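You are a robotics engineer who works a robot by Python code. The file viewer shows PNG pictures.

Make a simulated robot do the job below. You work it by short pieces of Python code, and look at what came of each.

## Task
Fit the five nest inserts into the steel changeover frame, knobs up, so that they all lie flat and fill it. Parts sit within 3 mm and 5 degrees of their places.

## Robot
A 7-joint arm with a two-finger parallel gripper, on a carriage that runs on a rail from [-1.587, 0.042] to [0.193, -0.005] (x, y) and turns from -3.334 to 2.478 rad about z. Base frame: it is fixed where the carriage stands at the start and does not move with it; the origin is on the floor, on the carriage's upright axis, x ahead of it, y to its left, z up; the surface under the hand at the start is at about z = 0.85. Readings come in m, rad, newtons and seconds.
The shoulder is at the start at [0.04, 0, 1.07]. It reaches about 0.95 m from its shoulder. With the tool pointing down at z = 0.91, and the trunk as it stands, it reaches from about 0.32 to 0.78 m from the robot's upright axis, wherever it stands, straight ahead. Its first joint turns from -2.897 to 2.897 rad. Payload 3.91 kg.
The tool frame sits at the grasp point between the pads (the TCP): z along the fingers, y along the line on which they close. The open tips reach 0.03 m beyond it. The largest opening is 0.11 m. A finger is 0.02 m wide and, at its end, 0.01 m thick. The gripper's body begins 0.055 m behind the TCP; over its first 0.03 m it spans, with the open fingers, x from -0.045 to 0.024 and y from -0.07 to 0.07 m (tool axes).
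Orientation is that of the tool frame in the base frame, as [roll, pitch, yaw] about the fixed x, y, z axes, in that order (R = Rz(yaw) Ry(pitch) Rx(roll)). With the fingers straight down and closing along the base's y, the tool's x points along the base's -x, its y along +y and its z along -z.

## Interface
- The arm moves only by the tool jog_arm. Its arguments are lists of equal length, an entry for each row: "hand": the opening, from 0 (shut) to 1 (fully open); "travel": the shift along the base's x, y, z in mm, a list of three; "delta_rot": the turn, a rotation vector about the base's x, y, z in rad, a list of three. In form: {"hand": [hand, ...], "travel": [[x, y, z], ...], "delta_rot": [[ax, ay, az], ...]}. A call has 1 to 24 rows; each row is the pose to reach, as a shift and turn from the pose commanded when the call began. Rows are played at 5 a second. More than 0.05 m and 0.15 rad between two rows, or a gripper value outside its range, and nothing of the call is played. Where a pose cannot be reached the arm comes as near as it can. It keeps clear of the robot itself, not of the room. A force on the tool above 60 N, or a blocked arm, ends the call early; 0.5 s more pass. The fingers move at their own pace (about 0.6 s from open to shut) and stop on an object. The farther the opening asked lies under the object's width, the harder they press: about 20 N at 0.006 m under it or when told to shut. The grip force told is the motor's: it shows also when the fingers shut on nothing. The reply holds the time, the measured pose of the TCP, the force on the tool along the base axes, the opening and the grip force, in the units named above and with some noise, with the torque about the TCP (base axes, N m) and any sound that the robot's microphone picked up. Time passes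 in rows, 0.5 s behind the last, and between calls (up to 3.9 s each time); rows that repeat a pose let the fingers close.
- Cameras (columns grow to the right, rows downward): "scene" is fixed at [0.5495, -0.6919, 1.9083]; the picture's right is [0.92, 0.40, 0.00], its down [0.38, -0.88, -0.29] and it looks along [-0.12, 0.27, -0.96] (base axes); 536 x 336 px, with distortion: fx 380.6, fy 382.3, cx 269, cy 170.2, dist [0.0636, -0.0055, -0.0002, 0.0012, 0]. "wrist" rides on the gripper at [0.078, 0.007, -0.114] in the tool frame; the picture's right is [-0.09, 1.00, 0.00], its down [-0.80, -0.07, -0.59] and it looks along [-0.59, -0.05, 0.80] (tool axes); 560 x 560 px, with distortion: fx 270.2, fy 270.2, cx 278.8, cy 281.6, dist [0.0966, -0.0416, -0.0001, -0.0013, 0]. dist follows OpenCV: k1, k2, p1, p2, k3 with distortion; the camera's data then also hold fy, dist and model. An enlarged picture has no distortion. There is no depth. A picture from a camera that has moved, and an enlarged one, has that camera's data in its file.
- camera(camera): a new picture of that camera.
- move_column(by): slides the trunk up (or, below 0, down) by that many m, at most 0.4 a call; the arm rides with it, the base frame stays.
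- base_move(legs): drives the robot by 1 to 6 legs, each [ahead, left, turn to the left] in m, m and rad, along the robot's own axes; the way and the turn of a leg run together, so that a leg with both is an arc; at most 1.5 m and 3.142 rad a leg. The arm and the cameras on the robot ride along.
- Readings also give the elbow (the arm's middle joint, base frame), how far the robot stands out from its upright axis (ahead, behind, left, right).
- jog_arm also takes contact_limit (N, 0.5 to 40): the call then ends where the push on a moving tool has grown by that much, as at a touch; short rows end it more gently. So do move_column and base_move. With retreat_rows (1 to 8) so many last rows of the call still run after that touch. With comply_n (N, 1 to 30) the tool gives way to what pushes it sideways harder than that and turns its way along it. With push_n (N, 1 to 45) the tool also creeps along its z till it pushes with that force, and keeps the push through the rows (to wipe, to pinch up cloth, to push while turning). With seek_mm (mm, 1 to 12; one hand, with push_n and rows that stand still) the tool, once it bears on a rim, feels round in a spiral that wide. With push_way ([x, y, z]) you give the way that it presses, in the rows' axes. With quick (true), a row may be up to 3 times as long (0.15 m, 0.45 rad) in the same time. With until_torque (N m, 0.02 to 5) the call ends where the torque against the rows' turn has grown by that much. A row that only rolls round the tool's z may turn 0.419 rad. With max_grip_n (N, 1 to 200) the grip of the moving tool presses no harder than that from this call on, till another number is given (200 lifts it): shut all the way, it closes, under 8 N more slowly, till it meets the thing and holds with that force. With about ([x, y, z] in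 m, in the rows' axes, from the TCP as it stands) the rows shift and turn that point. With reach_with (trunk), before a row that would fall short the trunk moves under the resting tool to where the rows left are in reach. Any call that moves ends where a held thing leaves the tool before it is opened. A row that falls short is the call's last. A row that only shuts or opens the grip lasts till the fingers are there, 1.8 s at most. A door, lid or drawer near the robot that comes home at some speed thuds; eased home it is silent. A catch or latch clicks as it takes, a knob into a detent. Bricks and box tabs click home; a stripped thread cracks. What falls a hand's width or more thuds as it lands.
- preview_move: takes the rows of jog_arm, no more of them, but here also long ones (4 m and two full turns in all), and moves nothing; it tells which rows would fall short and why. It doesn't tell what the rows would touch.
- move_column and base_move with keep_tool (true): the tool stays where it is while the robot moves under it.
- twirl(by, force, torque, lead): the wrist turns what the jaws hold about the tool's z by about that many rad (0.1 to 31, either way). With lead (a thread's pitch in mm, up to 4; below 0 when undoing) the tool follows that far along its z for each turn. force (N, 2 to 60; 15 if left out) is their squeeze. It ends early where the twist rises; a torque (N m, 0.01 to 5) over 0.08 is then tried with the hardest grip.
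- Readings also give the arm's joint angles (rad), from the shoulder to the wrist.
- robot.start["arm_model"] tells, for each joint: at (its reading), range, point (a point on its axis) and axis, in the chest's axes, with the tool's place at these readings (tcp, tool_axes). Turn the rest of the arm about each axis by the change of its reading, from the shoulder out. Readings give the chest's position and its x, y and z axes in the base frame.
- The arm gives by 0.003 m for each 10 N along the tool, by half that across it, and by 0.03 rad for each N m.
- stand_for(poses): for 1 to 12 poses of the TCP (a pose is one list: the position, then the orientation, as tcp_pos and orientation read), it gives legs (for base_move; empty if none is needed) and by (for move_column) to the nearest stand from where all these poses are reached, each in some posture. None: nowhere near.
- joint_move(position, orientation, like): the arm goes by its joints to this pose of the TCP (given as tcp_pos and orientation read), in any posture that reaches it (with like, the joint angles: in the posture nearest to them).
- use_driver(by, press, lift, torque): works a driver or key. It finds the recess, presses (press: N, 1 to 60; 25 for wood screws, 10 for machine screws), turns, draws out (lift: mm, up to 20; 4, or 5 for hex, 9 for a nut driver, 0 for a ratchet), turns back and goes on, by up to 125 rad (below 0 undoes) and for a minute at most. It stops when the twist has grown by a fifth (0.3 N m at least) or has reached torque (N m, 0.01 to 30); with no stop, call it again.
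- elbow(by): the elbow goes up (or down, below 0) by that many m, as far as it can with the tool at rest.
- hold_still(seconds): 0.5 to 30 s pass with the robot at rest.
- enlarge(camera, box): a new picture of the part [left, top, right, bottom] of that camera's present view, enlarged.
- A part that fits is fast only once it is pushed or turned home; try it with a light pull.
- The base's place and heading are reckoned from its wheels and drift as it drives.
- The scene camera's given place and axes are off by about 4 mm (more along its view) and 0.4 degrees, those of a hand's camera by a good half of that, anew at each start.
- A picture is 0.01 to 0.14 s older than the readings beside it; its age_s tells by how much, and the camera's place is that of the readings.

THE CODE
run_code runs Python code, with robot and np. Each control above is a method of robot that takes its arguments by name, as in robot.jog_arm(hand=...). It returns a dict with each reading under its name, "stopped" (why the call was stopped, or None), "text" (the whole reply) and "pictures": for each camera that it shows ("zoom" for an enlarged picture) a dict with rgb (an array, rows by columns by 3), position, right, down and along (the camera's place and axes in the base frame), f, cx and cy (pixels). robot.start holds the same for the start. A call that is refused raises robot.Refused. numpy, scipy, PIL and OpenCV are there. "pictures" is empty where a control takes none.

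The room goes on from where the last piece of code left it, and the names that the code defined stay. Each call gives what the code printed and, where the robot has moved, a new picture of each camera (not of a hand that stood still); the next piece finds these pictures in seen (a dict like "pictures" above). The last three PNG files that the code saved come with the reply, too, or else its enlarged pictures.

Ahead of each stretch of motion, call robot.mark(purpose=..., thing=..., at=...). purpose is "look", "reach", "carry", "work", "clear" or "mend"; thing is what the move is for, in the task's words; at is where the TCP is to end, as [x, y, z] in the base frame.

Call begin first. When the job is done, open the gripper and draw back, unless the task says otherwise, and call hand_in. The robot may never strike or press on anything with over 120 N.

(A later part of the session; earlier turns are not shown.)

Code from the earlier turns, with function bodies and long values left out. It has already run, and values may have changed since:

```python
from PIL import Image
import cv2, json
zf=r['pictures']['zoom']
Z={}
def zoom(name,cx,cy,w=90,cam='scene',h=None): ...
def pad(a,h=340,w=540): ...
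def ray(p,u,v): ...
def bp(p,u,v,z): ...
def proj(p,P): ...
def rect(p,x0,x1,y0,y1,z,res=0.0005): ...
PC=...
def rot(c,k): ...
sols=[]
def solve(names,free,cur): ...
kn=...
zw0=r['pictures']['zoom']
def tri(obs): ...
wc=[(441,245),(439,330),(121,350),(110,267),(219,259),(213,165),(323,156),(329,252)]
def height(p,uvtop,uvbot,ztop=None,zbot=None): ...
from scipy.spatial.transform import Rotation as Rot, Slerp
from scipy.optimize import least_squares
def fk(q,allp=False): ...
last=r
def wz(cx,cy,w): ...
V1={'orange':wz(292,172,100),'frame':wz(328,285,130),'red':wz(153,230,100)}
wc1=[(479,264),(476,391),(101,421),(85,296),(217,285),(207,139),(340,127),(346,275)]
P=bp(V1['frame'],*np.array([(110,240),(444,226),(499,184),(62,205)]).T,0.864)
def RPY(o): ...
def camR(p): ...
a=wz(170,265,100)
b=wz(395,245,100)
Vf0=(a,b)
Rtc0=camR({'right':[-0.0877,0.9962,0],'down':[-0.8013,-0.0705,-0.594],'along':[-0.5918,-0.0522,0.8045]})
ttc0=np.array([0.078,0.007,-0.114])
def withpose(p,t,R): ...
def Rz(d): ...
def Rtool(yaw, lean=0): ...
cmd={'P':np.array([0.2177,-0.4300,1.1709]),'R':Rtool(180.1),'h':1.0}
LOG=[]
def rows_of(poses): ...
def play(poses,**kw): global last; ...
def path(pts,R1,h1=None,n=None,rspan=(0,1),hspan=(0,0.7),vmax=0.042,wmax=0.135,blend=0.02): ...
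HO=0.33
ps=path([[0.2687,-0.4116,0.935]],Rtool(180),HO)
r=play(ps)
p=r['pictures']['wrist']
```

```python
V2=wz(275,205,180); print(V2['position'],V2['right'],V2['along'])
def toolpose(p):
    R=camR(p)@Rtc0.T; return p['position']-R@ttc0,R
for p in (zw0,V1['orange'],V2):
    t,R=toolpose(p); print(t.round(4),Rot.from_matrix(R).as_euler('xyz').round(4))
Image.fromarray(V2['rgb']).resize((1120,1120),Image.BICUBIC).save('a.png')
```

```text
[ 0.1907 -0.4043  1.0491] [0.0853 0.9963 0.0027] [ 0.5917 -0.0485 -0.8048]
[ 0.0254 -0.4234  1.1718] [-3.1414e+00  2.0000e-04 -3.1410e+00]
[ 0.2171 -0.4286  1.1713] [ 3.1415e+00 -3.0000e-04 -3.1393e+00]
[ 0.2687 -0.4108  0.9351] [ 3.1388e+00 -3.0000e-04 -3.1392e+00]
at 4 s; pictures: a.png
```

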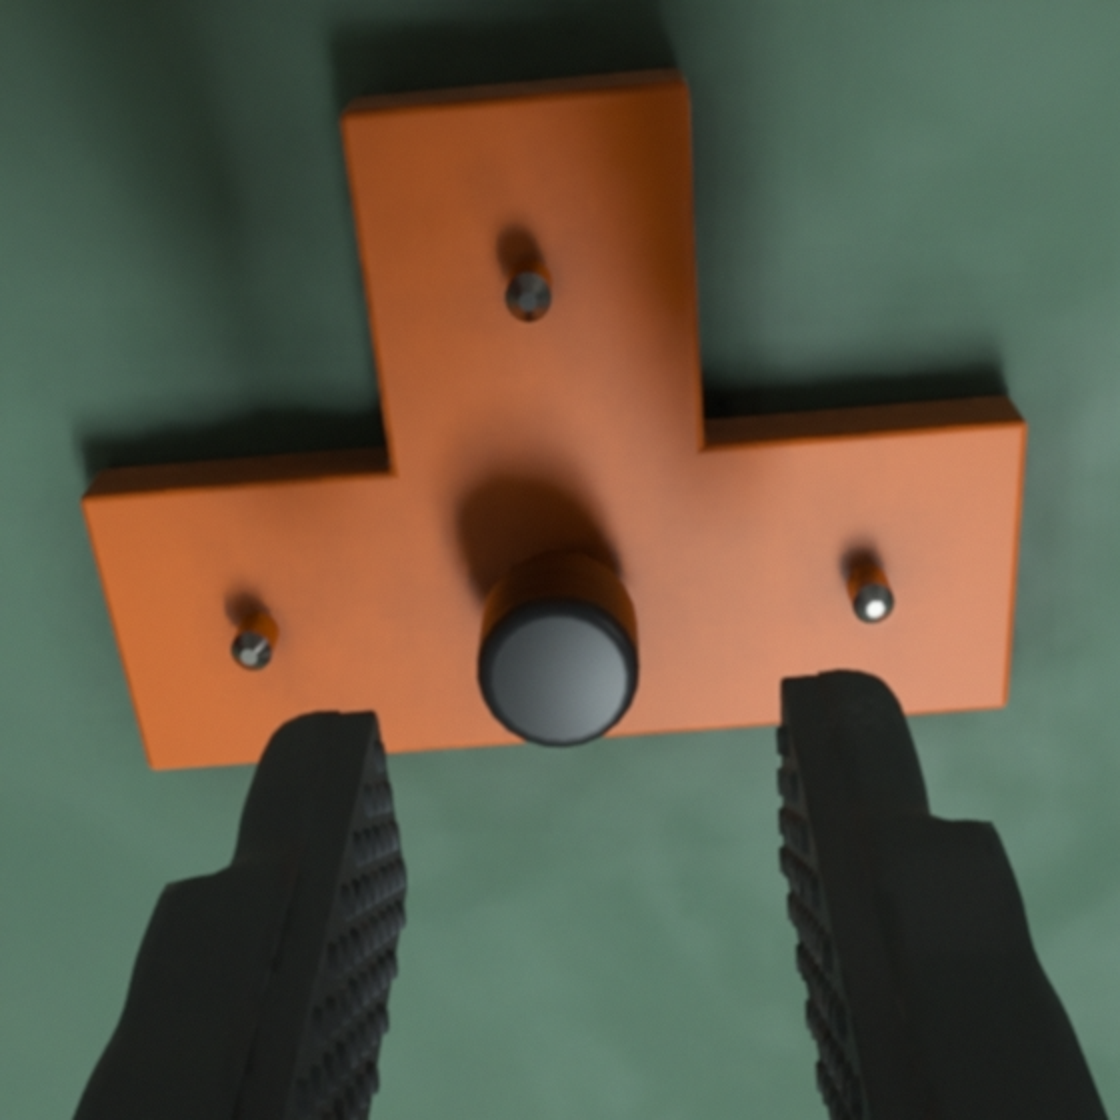

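```python
from scipy.ndimage import map_coordinates, gaussian_filter
G=dict(p=0.036,g=0.0008,T=0.009,KH=0.019,KR=0.0087)
def outline(cells,p,g):
    S=set(cells);E={}
    for x,y in S:
        if (x,y-1) not in S:E[(x-.5,y-.5)]=(x+.5,y-.5)
        if (x+1,y) not in S:E[(x+.5,y-.5)]=(x+.5,y+.5)
        if (x,y+1) not in S:E[(x+.5,y+.5)]=(x-.5,y+.5)
        if (x-1,y) not in S:E[(x-.5,y+.5)]=(x-.5,y-.5)
    a=min(E);L=[a]
    while E[L[-1]]!=a:L.append(E[L[-1]])
    L=np.array(L);out=[]
    for i in range(len(L)):
        d0=L[i]-L[i-1];d1=L[(i+1)%len(L)]-L[i]
        if abs(d0@d1)<.5: out.append(L[i]*p+g*(np.array([-d0[1],d0[0]])+np.array([-d1[1],d1[0]])))
    return np.array(out)
def hitbox(o,X,lo,hi,eps=1e-3):
    d=X-o; d=np.where(abs(d)<1e-9,1e-9,d); t0=(np.array(lo)-o)/d;t1=(np.array(hi)-o)/d
    a=np.minimum(t0,t1).max(-1);b=np.maximum(t0,t1).min(-1); return (a<b)&(a<1-eps)&(b>0)
def grip_boxes(op):
    h=op/2;m=0.0015
    B=[([-0.045,-0.078,-0.2],[0.026,0.078,-0.051])]
    for s in (1,-1):
        for (x,y1,z1) in ((0.0105,0.011,0.03),(0.012,0.016,0.008),(0.014,0.019,-0.015)):
            ys=sorted([s*(h-m),s*(h+y1+m)]); B.append(([-x-m,ys[0],-0.06],[x+m,ys[1],z1+m]))
    return B
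def piece_boxes(n,m=0.0,body=True):
    B=[([-G['KR']-.001]*2+[0],[G['KR']+.001]*2+[G['KH']+.001])]
    for x,y in PC[n][0]:
        c=np.array([x,y])*G['p']; w=G['p']/2-G['g']+m
        if body:B.append(([*(c-w),-G['T']-max(m,0)],[*(c+w),m]))
        B.append(([*(c-.003),0],[*(c+.003),.009]))
    return B
def occluded(p,X,occ):
    o=np.array(p['position']);m=np.zeros(len(X),bool)
    for t,R,B in occ:
        oo=R.T@(o-t);XX=(X-t)@R
        for lo,hi in B:m|=hitbox(oo,XX,lo,hi)
    return m
def piece_segs(n,p=None,g=None):
    O=outline(PC[n][0],p or G['p'],G['g'] if g is None else g); O=np.c_[O,np.zeros(len(O))]
    return np.stack([O,np.roll(O,-1,0)],1)
def prep(p):
    if '_f' not in p: p['_f']=gaussian_filter(p['rgb'].astype(float),(0.8,0.8,0))
    return p['_f']
def find_edges(p,segs,t,R,occ,w,step=0.002,thr=3.0):
    idx=[];fr=[]
    for i,(a,b) in enumerate(segs):
        L=np.linalg.norm(b-a);f=np.arange(0.003,L-0.0029,step)/L;idx+=[i]*len(f);fr+=list(f)
    idx=np.array(idx);fr=np.array(fr)
    X=(segs[idx,0]*(1-fr[:,None])+segs[idx,1]*fr[:,None])@R.T+t; D=(segs[idx,1]-segs[idx,0])@R.T
    uv=proj(p,X);tg=proj(p,X+D*1e-3)-uv;tg/=np.linalg.norm(tg,axis=1)[:,None];nr=np.c_[-tg[:,1],tg[:,0]]
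    H,W=p['rgb'].shape[:2]
    ok=(uv[:,0]>w+3)&(uv[:,0]<W-w-4)&(uv[:,1]>w+3)&(uv[:,1]<H-w-4)&~occluded(p,X,occ)&((X-p['position'])@p['along']>0)
    idx,fr,uv,nr,tg=idx[ok],fr[ok],uv[ok],nr[ok],tg[ok]
    if len(idx)==0: return idx,fr,uv,nr
    s=np.arange(-w-1,w+1.01,0.25);F=prep(p);prof=0
    for o in (-2,-1,0,1,2):
        Q=uv[:,None]+s[None,:,None]*nr[:,None]+o*tg[:,None]
        prof=prof+np.stack([map_coordinates(F[...,c],[Q[...,1],Q[...,0]],order=1) for c in range(3)],-1)/5
    g=np.linalg.norm(prof[:,6:]-prof[:,:-6],axis=2)/1.5;ss=s[3:-3];k=g.argmax(1);gm=g.max(1)
    ok=(k>0)&(k<len(ss)-1)&(gm>thr)
    return idx[ok],fr[ok],(uv+ss[k][:,None]*nr)[ok],nr[ok]
def eres(p,segs,t,R,E):
    idx,fr,uv,nr=E
    if len(idx)==0: return np.zeros(0)
    X=(segs[idx,0]*(1-fr[:,None])+segs[idx,1]*fr[:,None])@R.T+t
    return ((proj(p,X)-uv)*nr).sum(1)
def fit(pics,model,x0,occf,ws=(14,8,4,3),prior=None):
    x=np.array(x0,float)
    for w in ws:
        segs,t,R=model(x); Es=[find_edges(p,segs,t,R,occf(p,t,R),w) for p in pics]
        def f(x):
            segs,t,R=model(x); r=np.concatenate([eres(p,segs,t,R,E) for p,E in zip(pics,Es)])
            sc=max(0.5,w/6); r=np.sign(r)*sc*np.sqrt(np.log1p((r/sc)**2))
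            return r if prior is None else np.r_[r,prior(x)]
        x=least_squares(f,x,x_scale='jac',diff_step=None).x
    segs,t,R=model(x); r=np.concatenate([eres(p,segs,t,R,E) for p,E in zip(pics,Es)])
    return x,Es,(len(r),round(float(np.median(abs(r))),2),round(float((abs(r)>1.5).mean()),2))
def draw(p,items,Es=(),S=2):
    im=cv2.resize(p['rgb'],None,fx=S,fy=S,interpolation=cv2.INTER_CUBIC)
    for segs,t,R,col in items:
        for a,b in segs:
            uv=(proj(p,np.linspace(a,b,8)@R.T+t)+.5)*S-.5
            if abs(uv).max()<1e5: cv2.polylines(im,[(uv*16).astype(np.int32)],False,col,1,cv2.LINE_AA,4)
    for E in Es:
        for u in E[2]: cv2.circle(im,tuple(int(v) for v in ((u+.5)*S-.5)*16),20,(255,0,255),-1,cv2.LINE_AA,4)
    return im
def gocc(p):
    return [(*toolpose(p),grip_boxes(p['op']))] if 'op' in p else []
zw0['op']=V1['orange']['op']=V1['red']['op']=V1['frame']['op']=0.11;V2['op']=0.036
occ_o=lambda p,t,R:gocc(p)+[(t,R,piece_boxes('orange',body=False))]
for pics in ([V1['orange'],V2],[zw0,V2],[zw0,V1['orange'],V2]):
    m=lambda x:(piece_segs('orange',x[4]/1000,x[5]/1000),x[:3]/1000,Rz(x[3]))
    x,Es,q=fit(pics,m,[268.7,-411.5,862,0,35.7,0.8],occ_o);print(x.round(2),q)
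for p in (zw0,V1['orange'],V2,Z['orange']):
  for pp in (0.035,0.0355,0.036):
    m=lambda x:(piece_segs('orange',pp,x[4]/1000),x[:3]/1000,Rz(x[3]))
    x,Es,q=fit([p],m,[268.7,-411.5,862,0,0.8] if 'op' in p else [270,-422.3,860,0,.8],occ_o);print(pp,x.round(2),q)
    if p is V2: im=draw(V2,[(*m(x),(0,255,255))],Es)
Image.fromarray(im).save('a.png')
q=withpose(V2,ttc0,Rtc0)
a,b=bp(q,374/2,712/2,0.03),bp(q,781/2,679/2,0.03);print(a,b,(a+b)/2,b-a)
```

```text
[ 2.6800e+02 -4.1215e+02  8.6410e+02 -3.1000e-01  3.4700e+01 -3.7000e-01] (200, 0.29, 0.2)
[ 2.6617e+02 -4.1275e+02  8.6662e+02 -2.9000e-01  3.4200e+01  3.1000e-01] (206, 0.35, 0.13)
[ 2.6907e+02 -4.1166e+02  8.6268e+02 -3.7000e-01  3.5830e+01  7.5000e-01] (330, 0.23, 0.18)
0.035 [ 2.6187e+02 -4.1133e+02  8.7215e+02 -3.0000e-01  6.8000e-01] (141, 0.22, 0.0)
0.0355 [ 2.6641e+02 -4.1125e+02  8.6617e+02 -2.9000e-01  6.9000e-01] (144, 0.23, 0.0)
0.036 [ 2.7098e+02 -4.1118e+02  8.6016e+02 -2.9000e-01  6.9000e-01] (150, 0.24, 0.0)
0.035 [ 2.6622e+02 -4.1193e+02  8.7196e+02 -3.3000e-01  7.1000e-01] (151, 0.2, 0.02)
0.0355 [ 2.6808e+02 -4.1180e+02  8.6594e+02 -3.4000e-01  7.1000e-01] (155, 0.22, 0.02)
0.036 [ 2.6991e+02 -4.1165e+02  8.5999e+02 -3.4000e-01  7.2000e-01] (160, 0.2, 0.01)
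0.035 [ 2.6755e+02 -4.1293e+02  8.6301e+02 -2.2000e-01  5.1000e-01] (122, 0.33, 0.03)
0.0355 [ 2.6866e+02 -4.1306e+02  8.6034e+02 -2.3000e-01  5.2000e-01] (121, 0.31, 0.03)
0.036 [ 2.6976e+02 -4.1318e+02  8.5764e+02 -2.4000e-01  5.2000e-01] (126, 0.3, 0.02)
0.035 [ 2.7612e+02 -4.2870e+02  8.8468e+02  7.0000e-02  5.9000e-01] (151, 0.0, 0.0)
0.0355 [ 2.7213e+02 -4.2487e+02  8.6974e+02  7.0000e-02  5.9000e-01] (155, 0.0, 0.0)
0.036 [ 2.6827e+02 -4.2116e+02  8.5528e+02  7.0000e-02  6.1000e-01] (160, 0.0, 0.0)
[ 0.00986661 -0.01840493  0.03      ] [0.00986957 0.01924901 0.03      ] [0.00986809 0.00042204 0.03      ] [2.96028692e-06 3.76539364e-02 0.00000000e+00]
at 4 s; pictures: a.png
```

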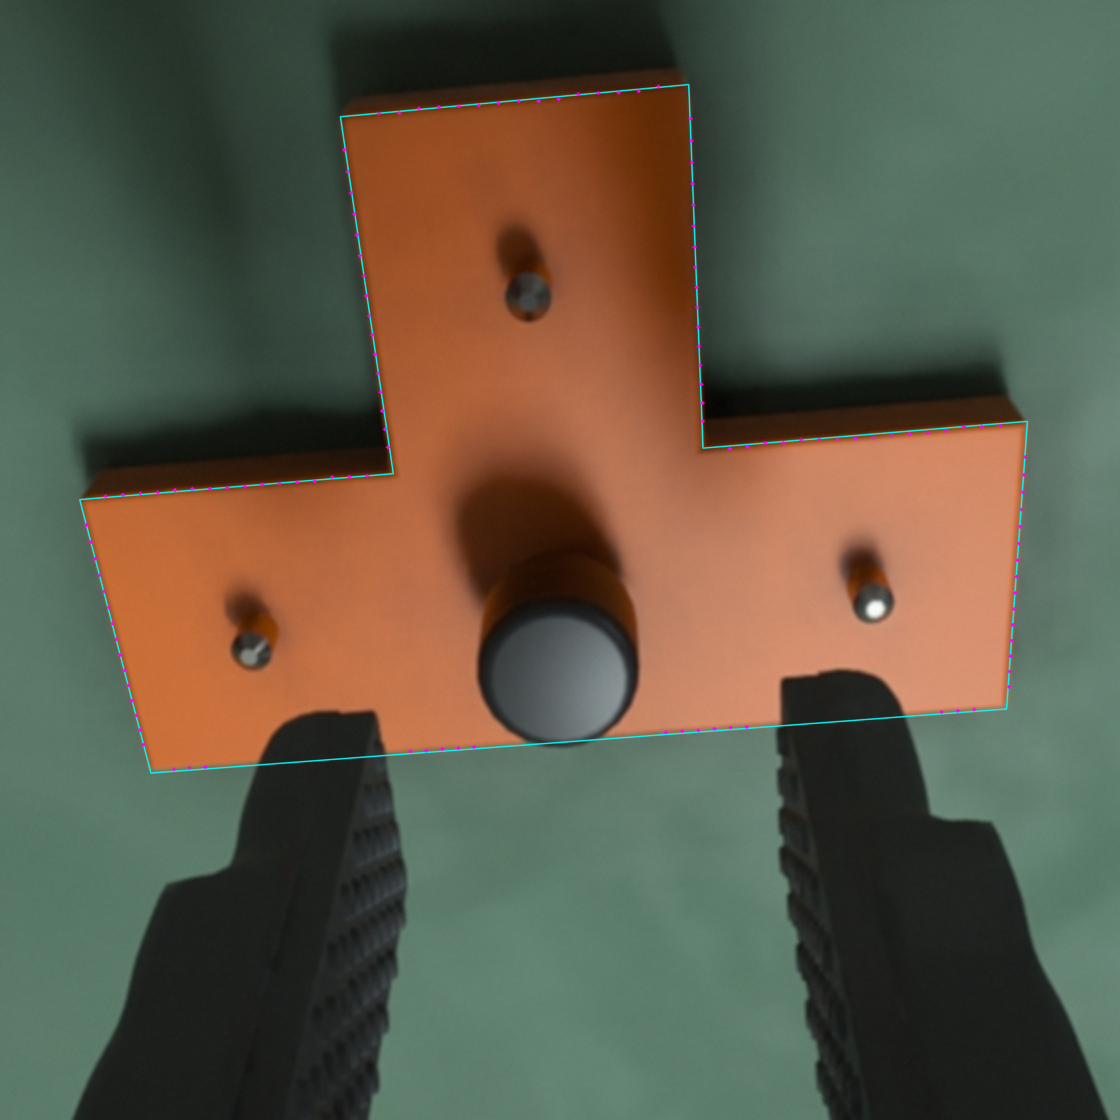

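```python
G.update(g=0.0006,T=0.0085)
FM=np.array([0.0,0.0004,0.03])   # middle of the fingertips, in the camera-derived tool frame
t,R=toolpose(V2)
d=np.array([0.2698,-0.4132,0.8578+0.004])-(t+R@FM); print(d)
tgt=cmd['P']+d
ps=path([tgt+[0,0,0.02],tgt],cmd['R'],n=4,blend=0.005)
ps+= [(tgt,cmd['R'],HO),(tgt,cmd['R'],0.0)][1:]
robot.mark(purpose='reach',thing='orange nest insert',at=tgt.tolist())
r=play(ps[:-1]); r=play(ps[-1:])
V3=wz(280,235,220);V3['op']=0.017
print(toolpose(V3)[0])
```

```text
[ 0.00112643 -0.00288754 -0.04325996]
{'stopped': None, 't': 5.5, 'tcp_pos': [0.2705, -0.4128, 0.8918], 'orientation': [3.136, -0.001, -3.138], 'contact_force': [-0.3, 0.0, -0.2], 'torque': [0.02, 0.03, 0.0], 'opening': 0.0361, 'gripper_force': 0.0, 'joint angles': [1.312, 0.471, -0.194, 2.171, 0.176, 0.518, -1.639]} cmd [ 0.2698 -0.4145  0.8917]
["joints allow a turn about the tool's z of: [5.585, -2.269]"]
{'stopped': None, 't': 6.0, 'tcp_pos': [0.2705, -0.4128, 0.8919], 'orientation': [3.138, -0.001, -3.138], 'contact_force': [-0.9, 0.4, 0.1], 'torque': [-0.06, 0.01, -0.01], 'opening': 0.0168, 'gripper_force': 20.5, 'joint angles': [1.312, 0.471, -0.194, 2.171, 0.178, 0.517, -1.641]} cmd [ 0.2698 -0.4145  0.8917]
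['mean force: [-0.12, -0.13, 0.22]', "joints allow a turn about the tool's z of: [5.585, -2.269]"]
[ 0.26990085 -0.41120617  0.89062856]
at 6 s; pictures: scene, wrist, 044_zoom.png
```

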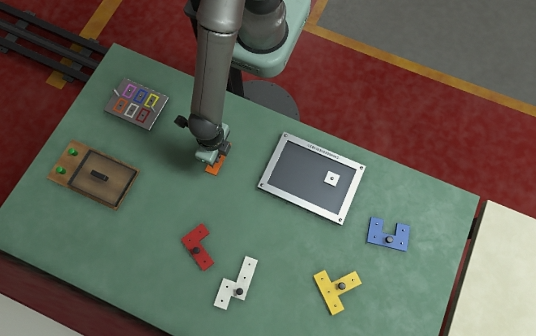

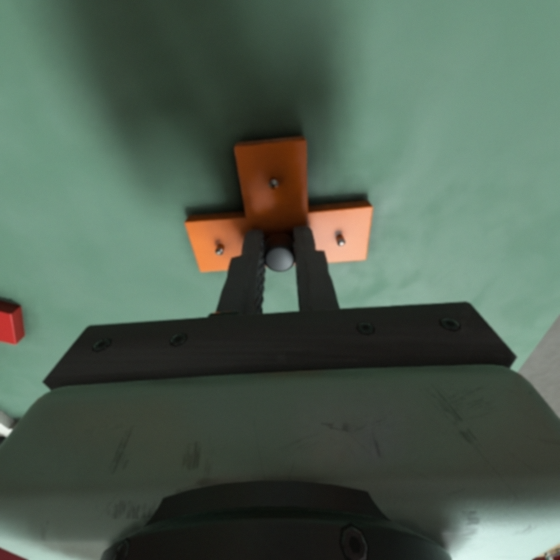

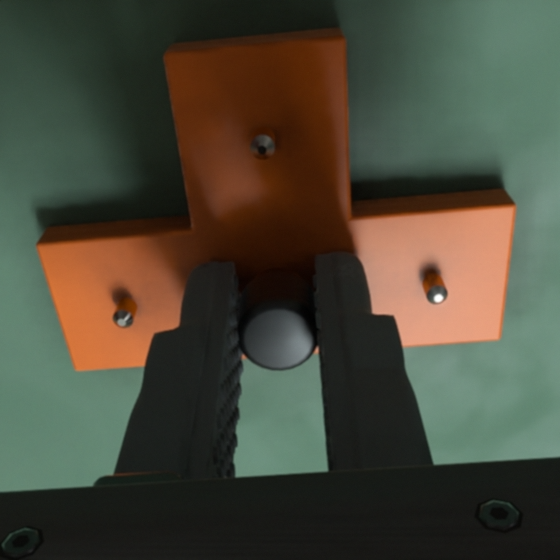

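```python
np.set_printoptions(suppress=True,linewidth=160)
_fe=find_edges
def find_edges(p,segs,t,R,occ,w,step=0.002,thr=2.0):
    idx=[];fr=[]
    for i,(a,b) in enumerate(segs):
        L=np.linalg.norm(b-a);f=np.arange(0.003,L-0.0029,step)/L;idx+=[i]*len(f);fr+=list(f)
    idx=np.array(idx);fr=np.array(fr)
    X=(segs[idx,0]*(1-fr[:,None])+segs[idx,1]*fr[:,None])@R.T+t; D=(segs[idx,1]-segs[idx,0])@R.T
    uv=proj(p,X);tg=proj(p,X+D*1e-3)-uv;tg/=np.linalg.norm(tg,axis=1)[:,None];nr=np.c_[-tg[:,1],tg[:,0]]
    H,W=p['rgb'].shape[:2]
    ok=(uv[:,0]>w+3)&(uv[:,0]<W-w-4)&(uv[:,1]>w+3)&(uv[:,1]<H-w-4)&~occluded(p,X,occ)&((X-p['position'])@p['along']>0)
    idx,fr,uv,nr,tg=idx[ok],fr[ok],uv[ok],nr[ok],tg[ok]
    if len(idx)==0: return idx,fr,uv,nr
    s=np.arange(-w-1,w+1.01,0.5);F=prep(p);prof=0
    for o in (-3,-2,-1,0,1,2,3):
        Q=uv[:,None]+s[None,:,None]*nr[:,None]+o*tg[:,None]
        prof=prof+np.stack([map_coordinates(F[...,c],[Q[...,1],Q[...,0]],order=1) for c in range(3)],-1)/7
    g=np.linalg.norm(prof[:,4:]-prof[:,:-4],axis=2)/2;ss=s[2:-2];k=g.argmax(1);gm=g.max(1)
    ok=(k>0)&(k<len(ss)-1)&(gm>thr); kk=np.clip(k,1,len(ss)-2);ar=np.arange(len(k))
    a,b,c=g[ar,kk-1],g[ar,kk],g[ar,kk+1]; sub=0.25*(a-c)/(a-2*b+c-1e-9)
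    return idx[ok],fr[ok],(uv+(ss[k]+sub)[:,None]*nr)[ok],nr[ok]
def Rxyz(a,b,c): return Rot.from_euler('xy',[a,b],degrees=True).as_matrix()@Rz(c)
def fitpiece(n,pics,x0,tilt=False,ws=(14,8,4,3),occ=(),zprior=None):
    of=lambda p,t,R:gocc(p)+[(t,R,piece_boxes(n,body=False))]+list(occ)
    m=lambda x:(piece_segs(n,None,x[4]/1000),x[:3]/1000,Rxyz(x[5],x[6],x[3]))
    x=np.r_[x0[:4],0.55,x0[5:7] if len(x0)>5 else (0,0)];xi=x.copy()
    if len(ws)>2: x,_,_=fit(pics,m,x,of,ws[:-2],prior=lambda x:np.r_[(x[4]-.55)*100,(x[5:7]-xi[5:7])*50,(x[2]-xi[2])*1.0])
    x,Es,q=fit(pics,m,x,of,ws[-2:]+ws[-1:],prior=lambda x:np.r_[(x[4]-.55)*5,(x[5:7]-xi[5:7])*(0.05 if tilt else 100),0 if zprior is None else (x[2]-zprior)*50])
    return x,Es,q,m(x)
for p in (zw0,V1['orange'],V2,V3):
    for tl in (False,True):
        x,Es,q,M=fitpiece('orange',[p],[270,-412,859,0],tl);print(x.round(2),q)
x,Es,q,M=fitpiece('orange',[V3],[270,-412,859,0]); t,R=toolpose(V3)
print('in hand',R.T@(M[1]-t)); Image.fromarray(draw(V3,[(*M,(0,255,255))],Es)).save('a.png')
# frame
FG=dict(a=0.1085,b=0.0725,w=0.020,k=0.0174,D=0.010)
def rsegs(cx,cy,a,b,z=0):
    O=np.array([[cx-a,cy-b,z],[cx+a,cy-b,z],[cx+a,cy+b,z],[cx-a,cy+b,z]]);return np.stack([O,np.roll(O,-1,0)],1)
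def frame_segs(c=None,w=None,k=None,zk=None):
    c=FG.get('c',0.0006) if c is None else c; w=FG['w'] if w is None else w; k=FG['k'] if k is None else k; zk=FG.get('zk',0) if zk is None else zk
    a,b=0.108+c,0.072+c
    return np.concatenate([rsegs(0,0,a,b),rsegs(0,0,a+w,b+w),rsegs(0.054,0.018,k,k,zk)])
m=lambda x:(frame_segs(x[4]/1000,x[5]/1000,x[6]/1000,x[7]/1000),x[:3]/1000,Rz(x[3]))
x,Es,q=fit([Z['frame'],zf],m,[541.2,-366.7,860,-1.2,0.5,20,17.3,0],lambda p,t,R:[],ws=(3,2,2));print('scene frame',x.round(2),q); FS=x
Image.fromarray(draw(Z['frame'],[(*m(x),(0,255,255))],Es[:1])).save('b.png')
SP={}
for n in PC:
    x,Es,q,M=fitpiece(n,[Z[n]],[kn[n][0]*1000,kn[n][1]*1000,860,PC[n][1]],ws=(8,4,3,2));print(n,x.round(2),q)
    x,Es,q,M=fitpiece(n,[Z[n]],[kn[n][0]*1000,kn[n][1]*1000,860,PC[n][1]],ws=(8,4,3,2),zprior=855);print(n,x.round(2),q);SP[n]=x
m=lambda x:(frame_segs(),x[:3]/1000,Rz(x[3]))
x,Es,q=fit([V1['frame']],m,[547.5,-360,864,-1.7],lambda p,t,R:gocc(p),ws=(6,4,3,2));print('wrist frame',x.round(2),q)
Image.fromarray(draw(V1['frame'],[(*m(x),(0,255,255))],Es[:1])).save('c.png')
x,Es,q,M=fitpiece('red',[V1['red']],[333,-672,860,-28.4],ws=(20,14,8,4,3));print(x.round(2),q)
```

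```text
[ 271.19 -411.2   859.86   -0.3     0.67    0.      0.  ] (150, 0.16, 0.0)
[ 271.02 -411.14  860.09   -0.08    0.66    0.38    0.1 ] (150, 0.1, 0.0)
[ 269.95 -411.64  859.88   -0.34    0.72    0.      0.  ] (160, 0.15, 0.0)
[ 270.1  -411.69  859.32   -0.19    0.59    0.44    1.06] (160, 0.13, 0.0)
[ 269.79 -413.19  857.66   -0.3     0.54    0.      0.  ] (126, 0.35, 0.0)
[ 269.6  -413.21  857.9    -0.29    0.57    0.29    1.05] (126, 0.24, 0.0)
[ 270.6  -410.6   857.19    0.51    0.37    0.      0.  ] (98, 0.18, 0.03)
[ 270.41 -410.74  857.74    0.24    0.55    0.48    1.55] (109, 0.31, 0.08)
in hand [-0.00067846  0.00050079  0.03344104]
scene frame [ 540.81 -368.67  866.71   -1.14    0.26   19.74   17.21   -0.25] (1688, 0.05, 0.0)
orange [ 268.33 -421.19  855.47    0.07    0.6    -0.      0.  ] (160, 0.02, 0.0)
orange [ 268.2  -421.07  855.      0.07    0.58    0.      0.  ] (160, 0.03, 0.0)
red [ 332.94 -683.17  852.46  -28.      0.36   -0.     -0.  ] (164, 0.18, 0.0)
red [ 333.46 -683.21  855.    -27.97    0.44   -0.     -0.  ] (164, 0.28, 0.0)
white [ 483.5  -731.26  856.11    4.51    0.46   -0.      0.  ] (196, 0.03, 0.0)
white [ 483.42 -731.29  855.      4.5     0.43   -0.      0.  ] (196, 0.05, 0.0)
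yellow [ 720.   -612.7   856.14  -41.27    0.63   -0.      0.  ] (196, 0.19, 0.0)
yellow [ 720.17 -612.63  855.    -41.27    0.6    -0.      0.  ] (196, 0.17, 0.0)
blue [ 795.43 -450.17  854.96   10.03    1.06   -0.     -0.  ] (191, 0.08, 0.0)
blue [ 795.42 -450.18  855.     10.03    1.06   -0.     -0.  ] (191, 0.07, 0.0)
wrist frame [ 544.22 -360.52  868.39   -1.65] (255, 0.09, 0.0)
[ 334.31 -674.9   856.46  -28.41    0.59    0.     -0.  ] (120, 0.07, 0.0)
at 6 s; pictures: a.png, b.png, c.png
```

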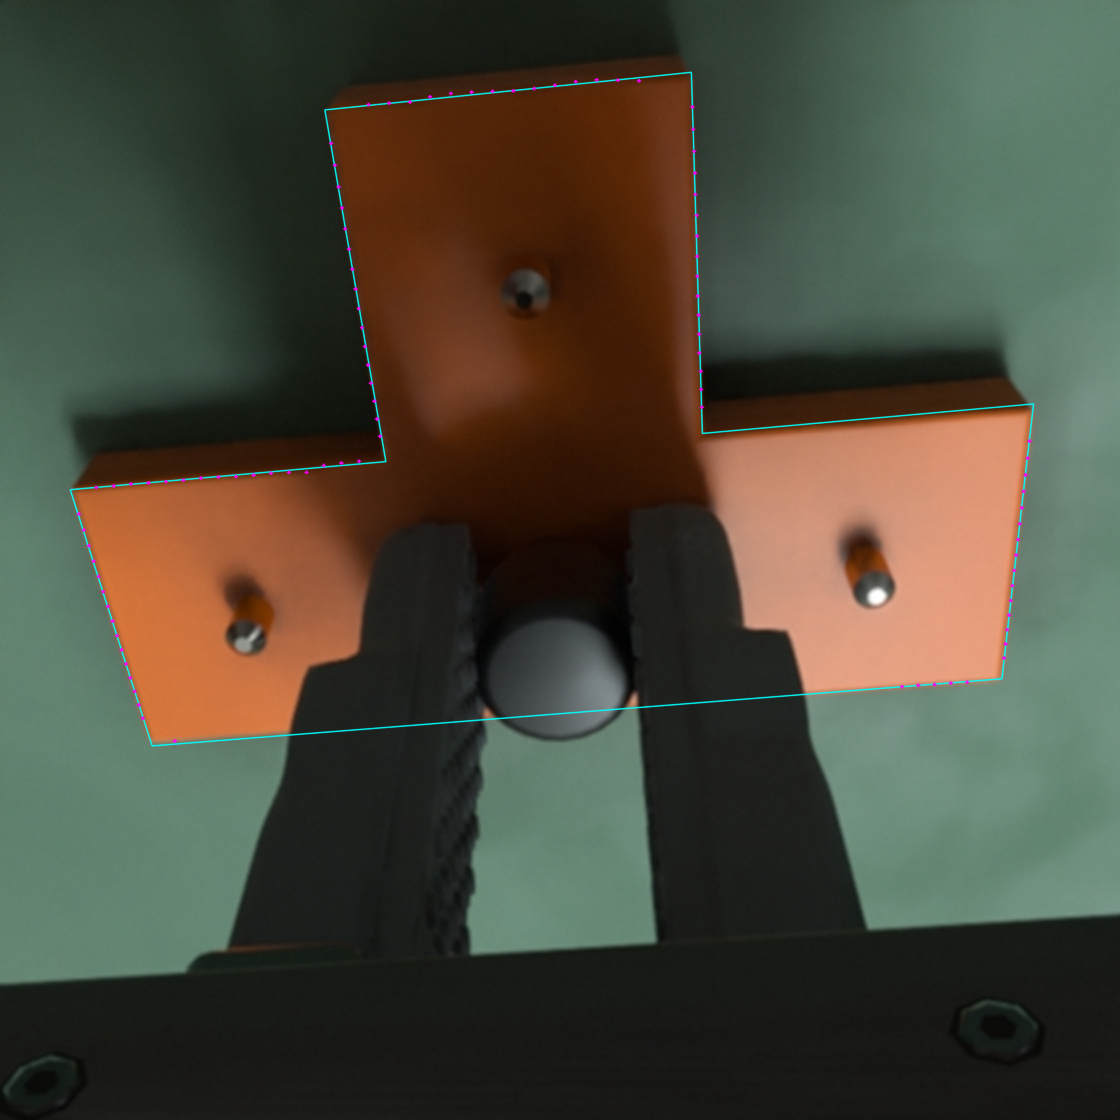

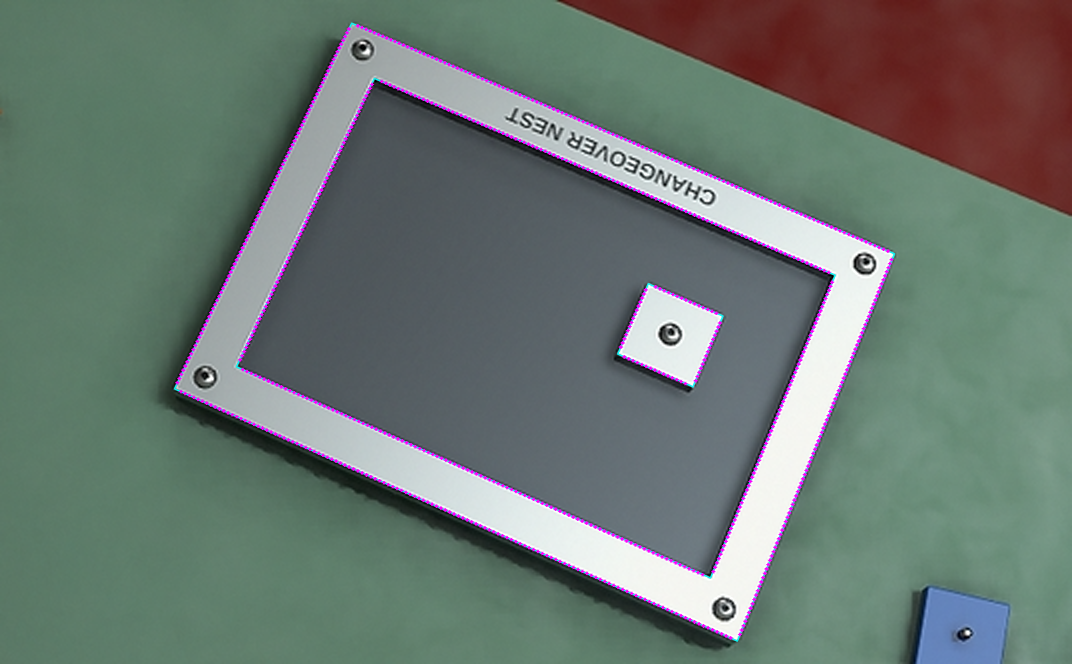

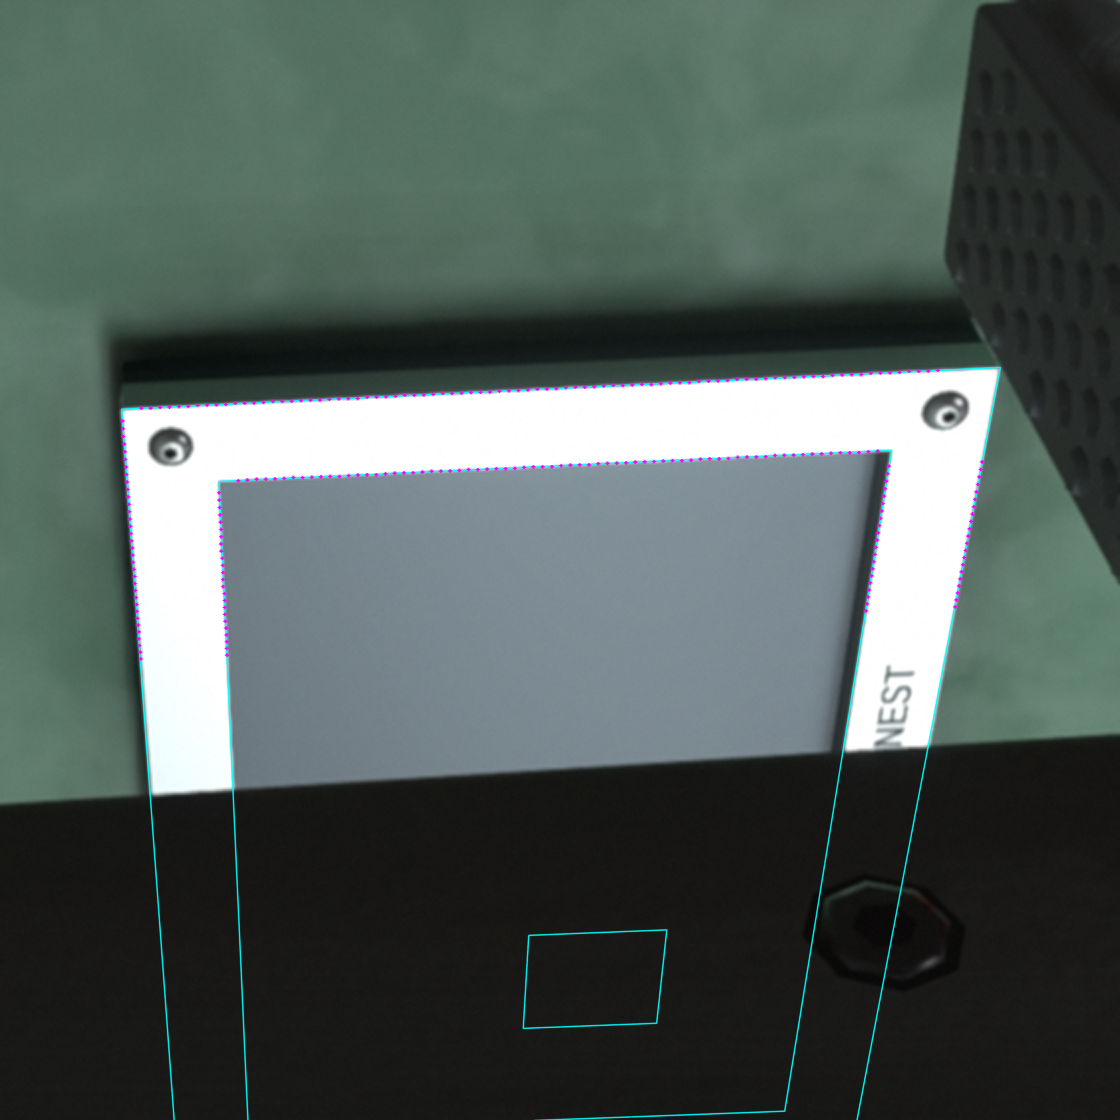

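```python
def piece_segs2(n,cam,g,b,T,bottom=True):
    # cam: camera place in the piece's frame
    O=piece_segs(n,None,0.0006);out=[]
    for a,c in O:
        d=(c-a)/np.linalg.norm(c-a);nin=np.array([-d[1],d[0],0]);v=cam-(a+c)/2;s=-(v@nin)/v[2]
        sh=lambda i,z:np.array([a,c])+nin*(i-0.0006)+[0,0,z]
        if s>0.06:
            out.append(sh(g+b*0.8,-0.1*b))
            if bottom: out.append(sh(g,-T))
        elif s>0: out.append(sh(g,-T))
        else:
            an=np.arctan(-s); out.append(sh(g+b*(1-np.cos(an)),-b*(1-np.sin(an))))
    return np.array(out)
for p,x0 in ((V1['orange'],[269.95,-411.64,859.88,-.3]),(V2,[269.8,-413.2,857.7,-.3]),(V3,[270.4,-410.7,857.5,0.1])):
    cam=Rz(x0[3]).T@(p['position']-np.array(x0[:3])/1000)
    m=lambda x:(piece_segs2('orange',cam,x[4]/1000,x[5]/1000,x[6]/1000),x[:3]/1000,Rxyz(x[7],x[8],x[3]))
    for wt in (100,0.05):
        x,Es,q=fit([p],m,x0+[.5,.6,8,0,0],occ_o,ws=(4,4,3,3),prior=lambda x:x[7:9]*wt);print(x.round(2),q)
Image.fromarray(draw(V3,[(*m(x),(0,255,255))],Es)).save('a.png')
```

```text
[ 269.99 -411.7   859.39   -0.32    0.5     0.41    9.57    0.     -0.  ] (207, 0.11, 0.0)
[ 270.17 -411.65  858.52   -0.23    0.42    0.71    9.39    0.39   -1.13] (207, 0.09, 0.0)
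[ 269.4  -413.2   857.97   -0.3     0.43    0.58    9.04    0.     -0.  ] (173, 0.22, 0.0)
[ 269.37 -413.25  857.93   -0.22    0.39    0.77    8.88    0.33   -0.64] (173, 0.13, 0.0)
[ 270.09 -410.77  858.18    0.19    0.41    0.55    8.94    0.      0.  ] (163, 0.21, 0.13)
[ 270.2  -410.77  857.77    0.33    0.32    0.85    8.58    0.52   -0.08] (158, 0.15, 0.07)
at 6 s; pictures: a.png
```

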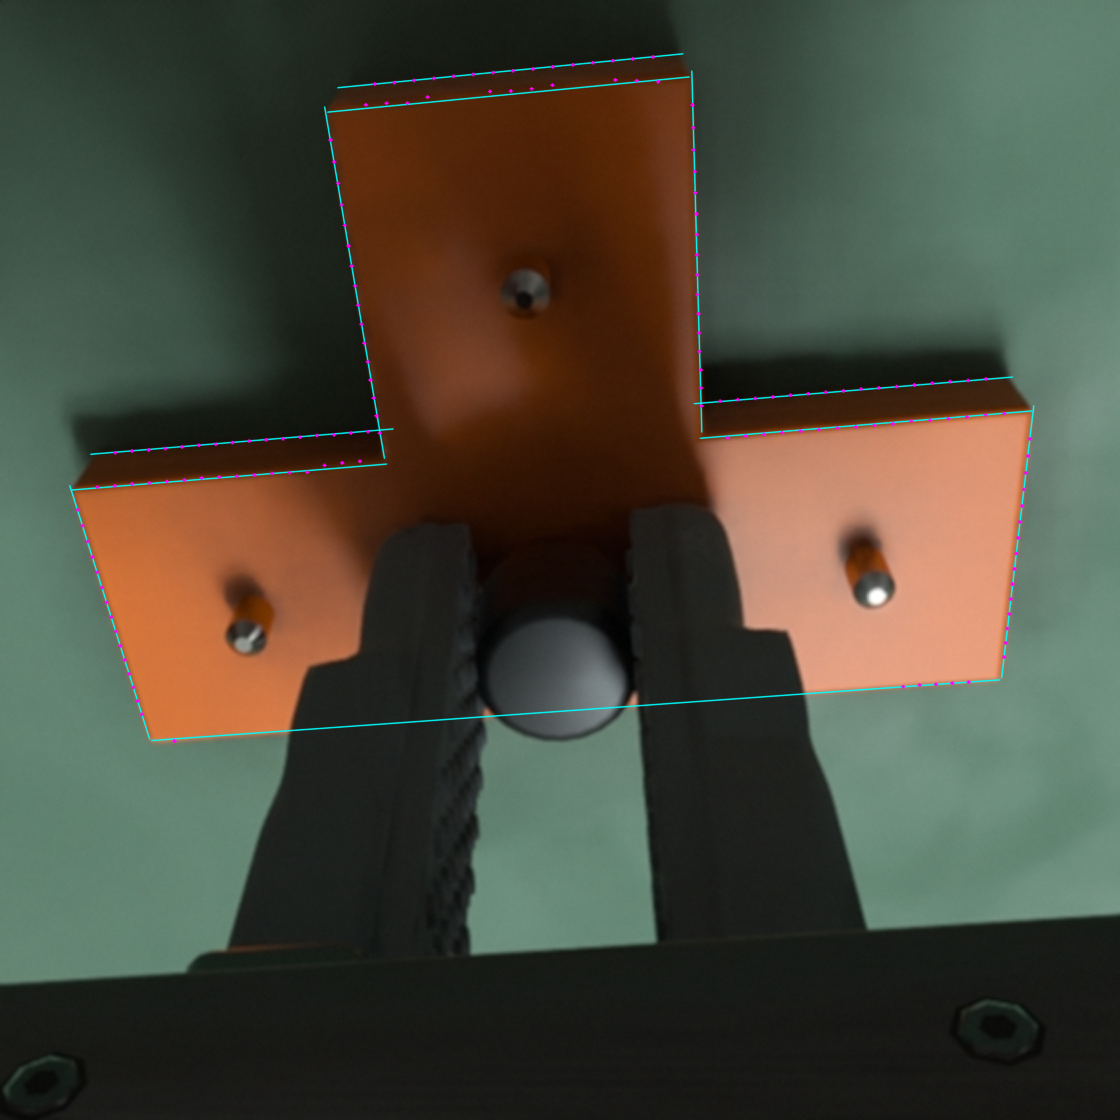

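```python
G.update(g=0.0004,b=0.0007,T=0.009)
SOL=sols[0]
FW=dict(t=np.array([0.543,-0.3624,0.868]),yaw=-1.58)
def slot(n):
    i,j,k=SOL[n]; return np.array([(i-2.5)*0.036,(j-1.5)*0.036,0]),90*k
def wrap(a): return (a+180)%360-180
t,R=toolpose(V3); inh=R.T@(np.array([0.2701,-0.41077,0.858])-t); print(inh)
s,sy=slot('orange'); goal=FW['t']+Rz(FW['yaw'])@s+[0,0,0.009+0.005]
dyaw=wrap(FW['yaw']+sy-0.25); R1=Rz(dyaw)@cmd['R']; tgt=goal-R1@inh+[0,-0.0005,0.0005]; print(dyaw,tgt)
ps=path([cmd['P']+[0,0,0.055],tgt+[0,0,0.032],tgt],R1,rspan=(0.08,0.9),blend=0.025); print(len(ps))
print(robot.preview_move(**rows_of(ps))['text'])
robot.mark(purpose='carry',thing='orange nest insert',at=(tgt-[0,0,0.014]).tolist())
r=play(ps)
def views(op=0.017):
    P=[wz(280,235,230),wz(280,180,360),wz(140,200,280),wz(420,200,280)]
    for p in P:p['op']=op
    return P
V4=views(); print(toolpose(V4[0]))
```

```text
[-0.00018078  0.00033894  0.03262982]
-91.82999999999998 [ 0.48719861 -0.41519904  0.91512982]
17
every row is in reach
{'stopped': 'stopped in row 12: the held thing left the tool; the commanded pose is now the measured one', 't': 8.7, 'tcp_pos': [0.4234, -0.4167, 0.9456], 'orientation': [-3.137, -0.004, 1.96], 'contact_force': [-0.3, 0.5, 0.7], 'torque': [0.02, -0.03, 0.0], 'opening': 0.0002, 'gripper_force': 15.1, 'joint angles': [0.759, 0.463, -0.457, 2.009, 0.29, 0.738, -0.206]} cmd [ 0.4234 -0.4167  0.9456]
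["joints allow a turn about the tool's z of: [3.84, -4.014]", 'stopped in row 12: the held thing left the tool; the commanded pose is now the measured one']
(array([ 0.42156776, -0.41591976,  0.94634164]), array([[-0.3792176 ,  0.92529969, -0.00380802],
       [ 0.9253046 ,  0.37922354,  0.00095233],
       [ 0.00232529, -0.00316244, -0.9999923 ]]))
at 9 s; pictures: scene, wrist, 049_zoom.png, 050_zoom.png, 051_zoom.png
```

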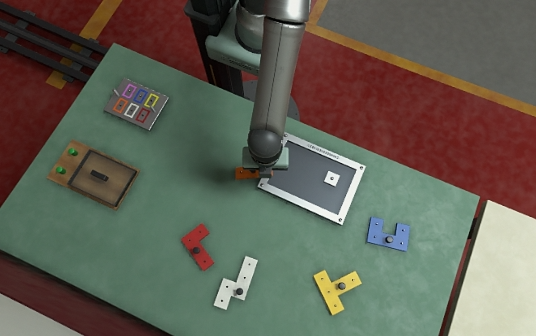

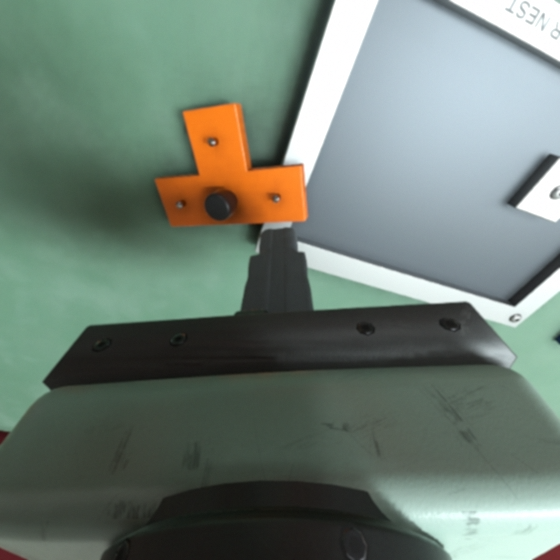

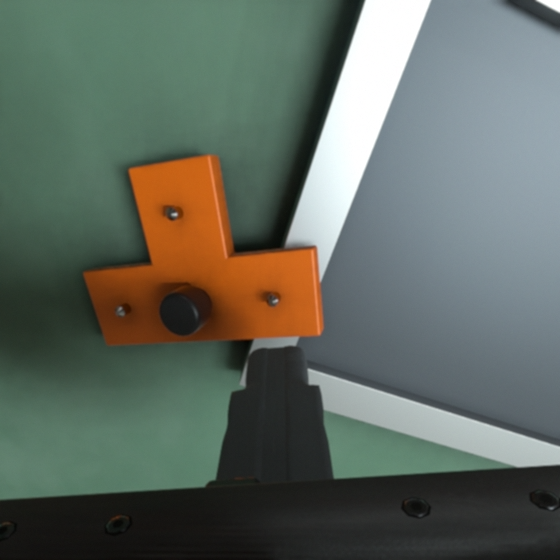

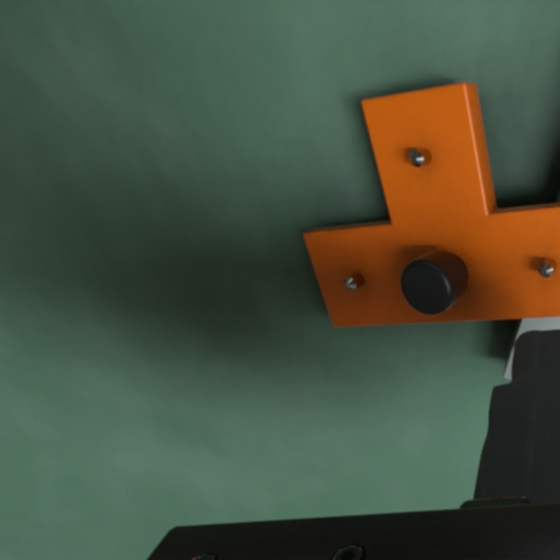

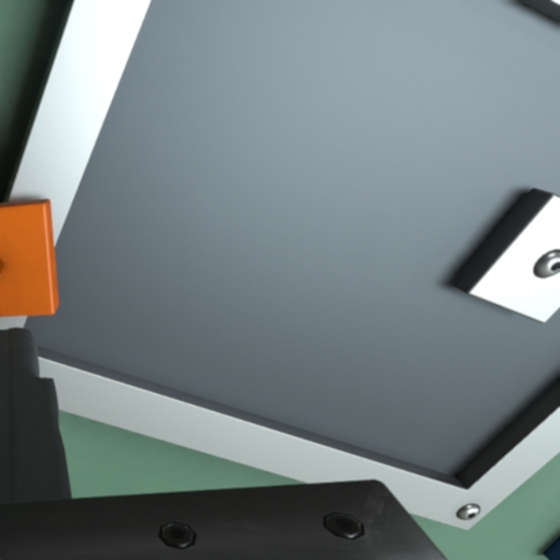

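```python
print([round(h,2) for _,_,h in ps]); print(last['text'])
for p in V4:p['op']=0.0
V5=wz(232,168,180);V5['op']=0.0
O=outline(PC['orange'][0],0.036,0.0008);print(O)
uv={( -1,1):(212,156),(-1,-1):(129,168)}
obj=np.array([[-0.0532,0.0172,0],[-0.0532,-0.0172,0],[-0.0172,-0.0172,0],[-0.0172,-0.0532,0],[0.0172,-0.0532,0],[0.0172,0.0532,0],[-0.0172,0.0532,0],[-0.0172,0.0172,0]])
img=np.array([(211,156),(129,168),(151,266),(83,273),(106,345),(319,335),(312,251),(228,259)],float)
s=least_squares(lambda x:(proj(V4[1],obj@Rxyz(x[4],x[5],x[3]).T+x[:3]/1000)-img).ravel(),[385,-405,868,-68,0,0]);print(s.x.round(2),s.fun.round(1))
def fitp(n,pics,x0,wt=0.05,ws=(8,5,4,3,3),occ=(),bottom=True,zp=None):
    x0=np.array(x0,float)
    of=lambda p,t,R:gocc(p)+[(t,R,piece_boxes(n,body=False)+piece_boxes(n,m=-0.0012))]+list(occ)
    x=x0.copy()
    for w in ws:
        cam=Rxyz(x[4],x[5],x[3]).T@(pics[0]['position']-x[:3]/1000)
        S=piece_segs2(n,cam,G['g'],G['b'],G['T'],bottom and w<=5)
        m=lambda x:(S,x[:3]/1000,Rxyz(x[4],x[5],x[3]))
        x,Es,q=fit(pics,m,x,of,(w,),prior=lambda x:np.r_[(x[4:6]-x0[4:6])*(wt if w<=5 else 20),(x[2]-x0[2])*(zp if zp else (1.0 if w>5 else 0))])
    return x,Es,q,m(x)
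x,Es,q,M=fitp('orange',[V5],s.x,ws=(5,4,3,3));print(x.round(2),q);XO=x;MO=M
Image.fromarray(draw(V5,[(*M,(0,255,255))],Es)).save('a.png')
m=lambda x:(frame_segs(x[6]/1000,x[7]/1000,x[8]/1000,x[9]/1000),x[:3]/1000,Rxyz(x[4],x[5],x[3]))
V6=wz(400,170,330);V6['op']=0
x,Es,q=fit([V6],m,[543,-362.4,868,-1.58,0,0,.4,20,17.4,0],lambda p,t,R:gocc(p)+[(M[1],M[2],piece_boxes('orange',0.002))],ws=(6,4),prior=lambda x:(x[4:]-[0,0,.4,20,17.4,0])*20);print(x.round(2),q)
x,Es,q=fit([V6,V4[3],V4[0]],m,x,lambda p,t,R:gocc(p)+[(M[1],M[2],piece_boxes('orange',0.002))],ws=(4,3,2,2));print(x.round(2),q)
Image.fromarray(draw(V6,[(*m(x),(0,255,255))],Es[:1])).save('b.png')
a=wz(278,265,110); Image.fromarray((255*(a['rgb']/255.)**0.5).astype(np.uint8)).save('c.png')
```

```text
[np.float64(0.0), np.float64(0.0), np.float64(0.0), np.float64(0.0), np.float64(0.0), np.float64(0.0), np.float64(0.0), np.float64(0.0), np.float64(0.0), np.float64(0.0), np.float64(0.0), np.float64(0.0), np.float64(0.0), np.float64(0.0), np.float64(0.0), np.float64(0.0), np.float64(0.0)]
t: 8.7
tcp_pos: [0.4234, -0.4167, 0.9456]
orientation: [-3.137, -0.004, 1.96]
contact_force: [-0.3, 0.5, 0.7]
torque: [0.02, -0.03, 0.0]
opening: 0.0002
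gripper_force: 15.1
joint angles: [0.759, 0.463, -0.457, 2.009, 0.29, 0.738, -0.206]
elbow: [0.3648, -0.1561, 1.396]
joints allow a turn about the tool's z of: [3.84, -4.014]
trunk travel left (down, up): [-0.515, 0.075]
robot x, y, heading: [0.1921, -0.004, -0.003]
stands out: [0.291, 1.991, 0.222, 0.465]
chest position: [0.1919, -0.0054, 1.0699]
chest axes: [[1.0, 0.0034, 0.0002], [-0.0034, 1.0, 0.0], [-0.0002, 0.0, 1.0]]
stopped in row 12: the held thing left the tool; the commanded pose is now the measured one
[[-0.0532 -0.0172]
 [-0.0172 -0.0172]
 [-0.0172 -0.0532]
 [ 0.0172 -0.0532]
 [ 0.0172  0.0532]
 [-0.0172  0.0532]
 [-0.0172  0.0172]
 [-0.0532  0.0172]]
[ 384.64 -416.93  870.9   -65.1    -0.83  -13.94] [-0.8  0.3  0.1  1.3  1.8 -0.5 -0.8 -0.8 -0.3 -0.1  0.1  0.7  0.9 -0.6 -1.  -0.5]
[ 384.15 -416.64  871.03  -64.55   -1.55  -15.38] (212, 0.28, 0.07)
[ 542.93 -364.07  868.65   -1.36   -0.     -0.09    0.37   19.97   17.37    0.03] (249, 0.24, 0.0)
[ 543.01 -363.85  868.42   -1.43   -0.66   -0.34    0.41   19.86   17.45    0.59] (530, 0.09, 0.0)
at 9 s; pictures: a.png, b.png, c.png
```

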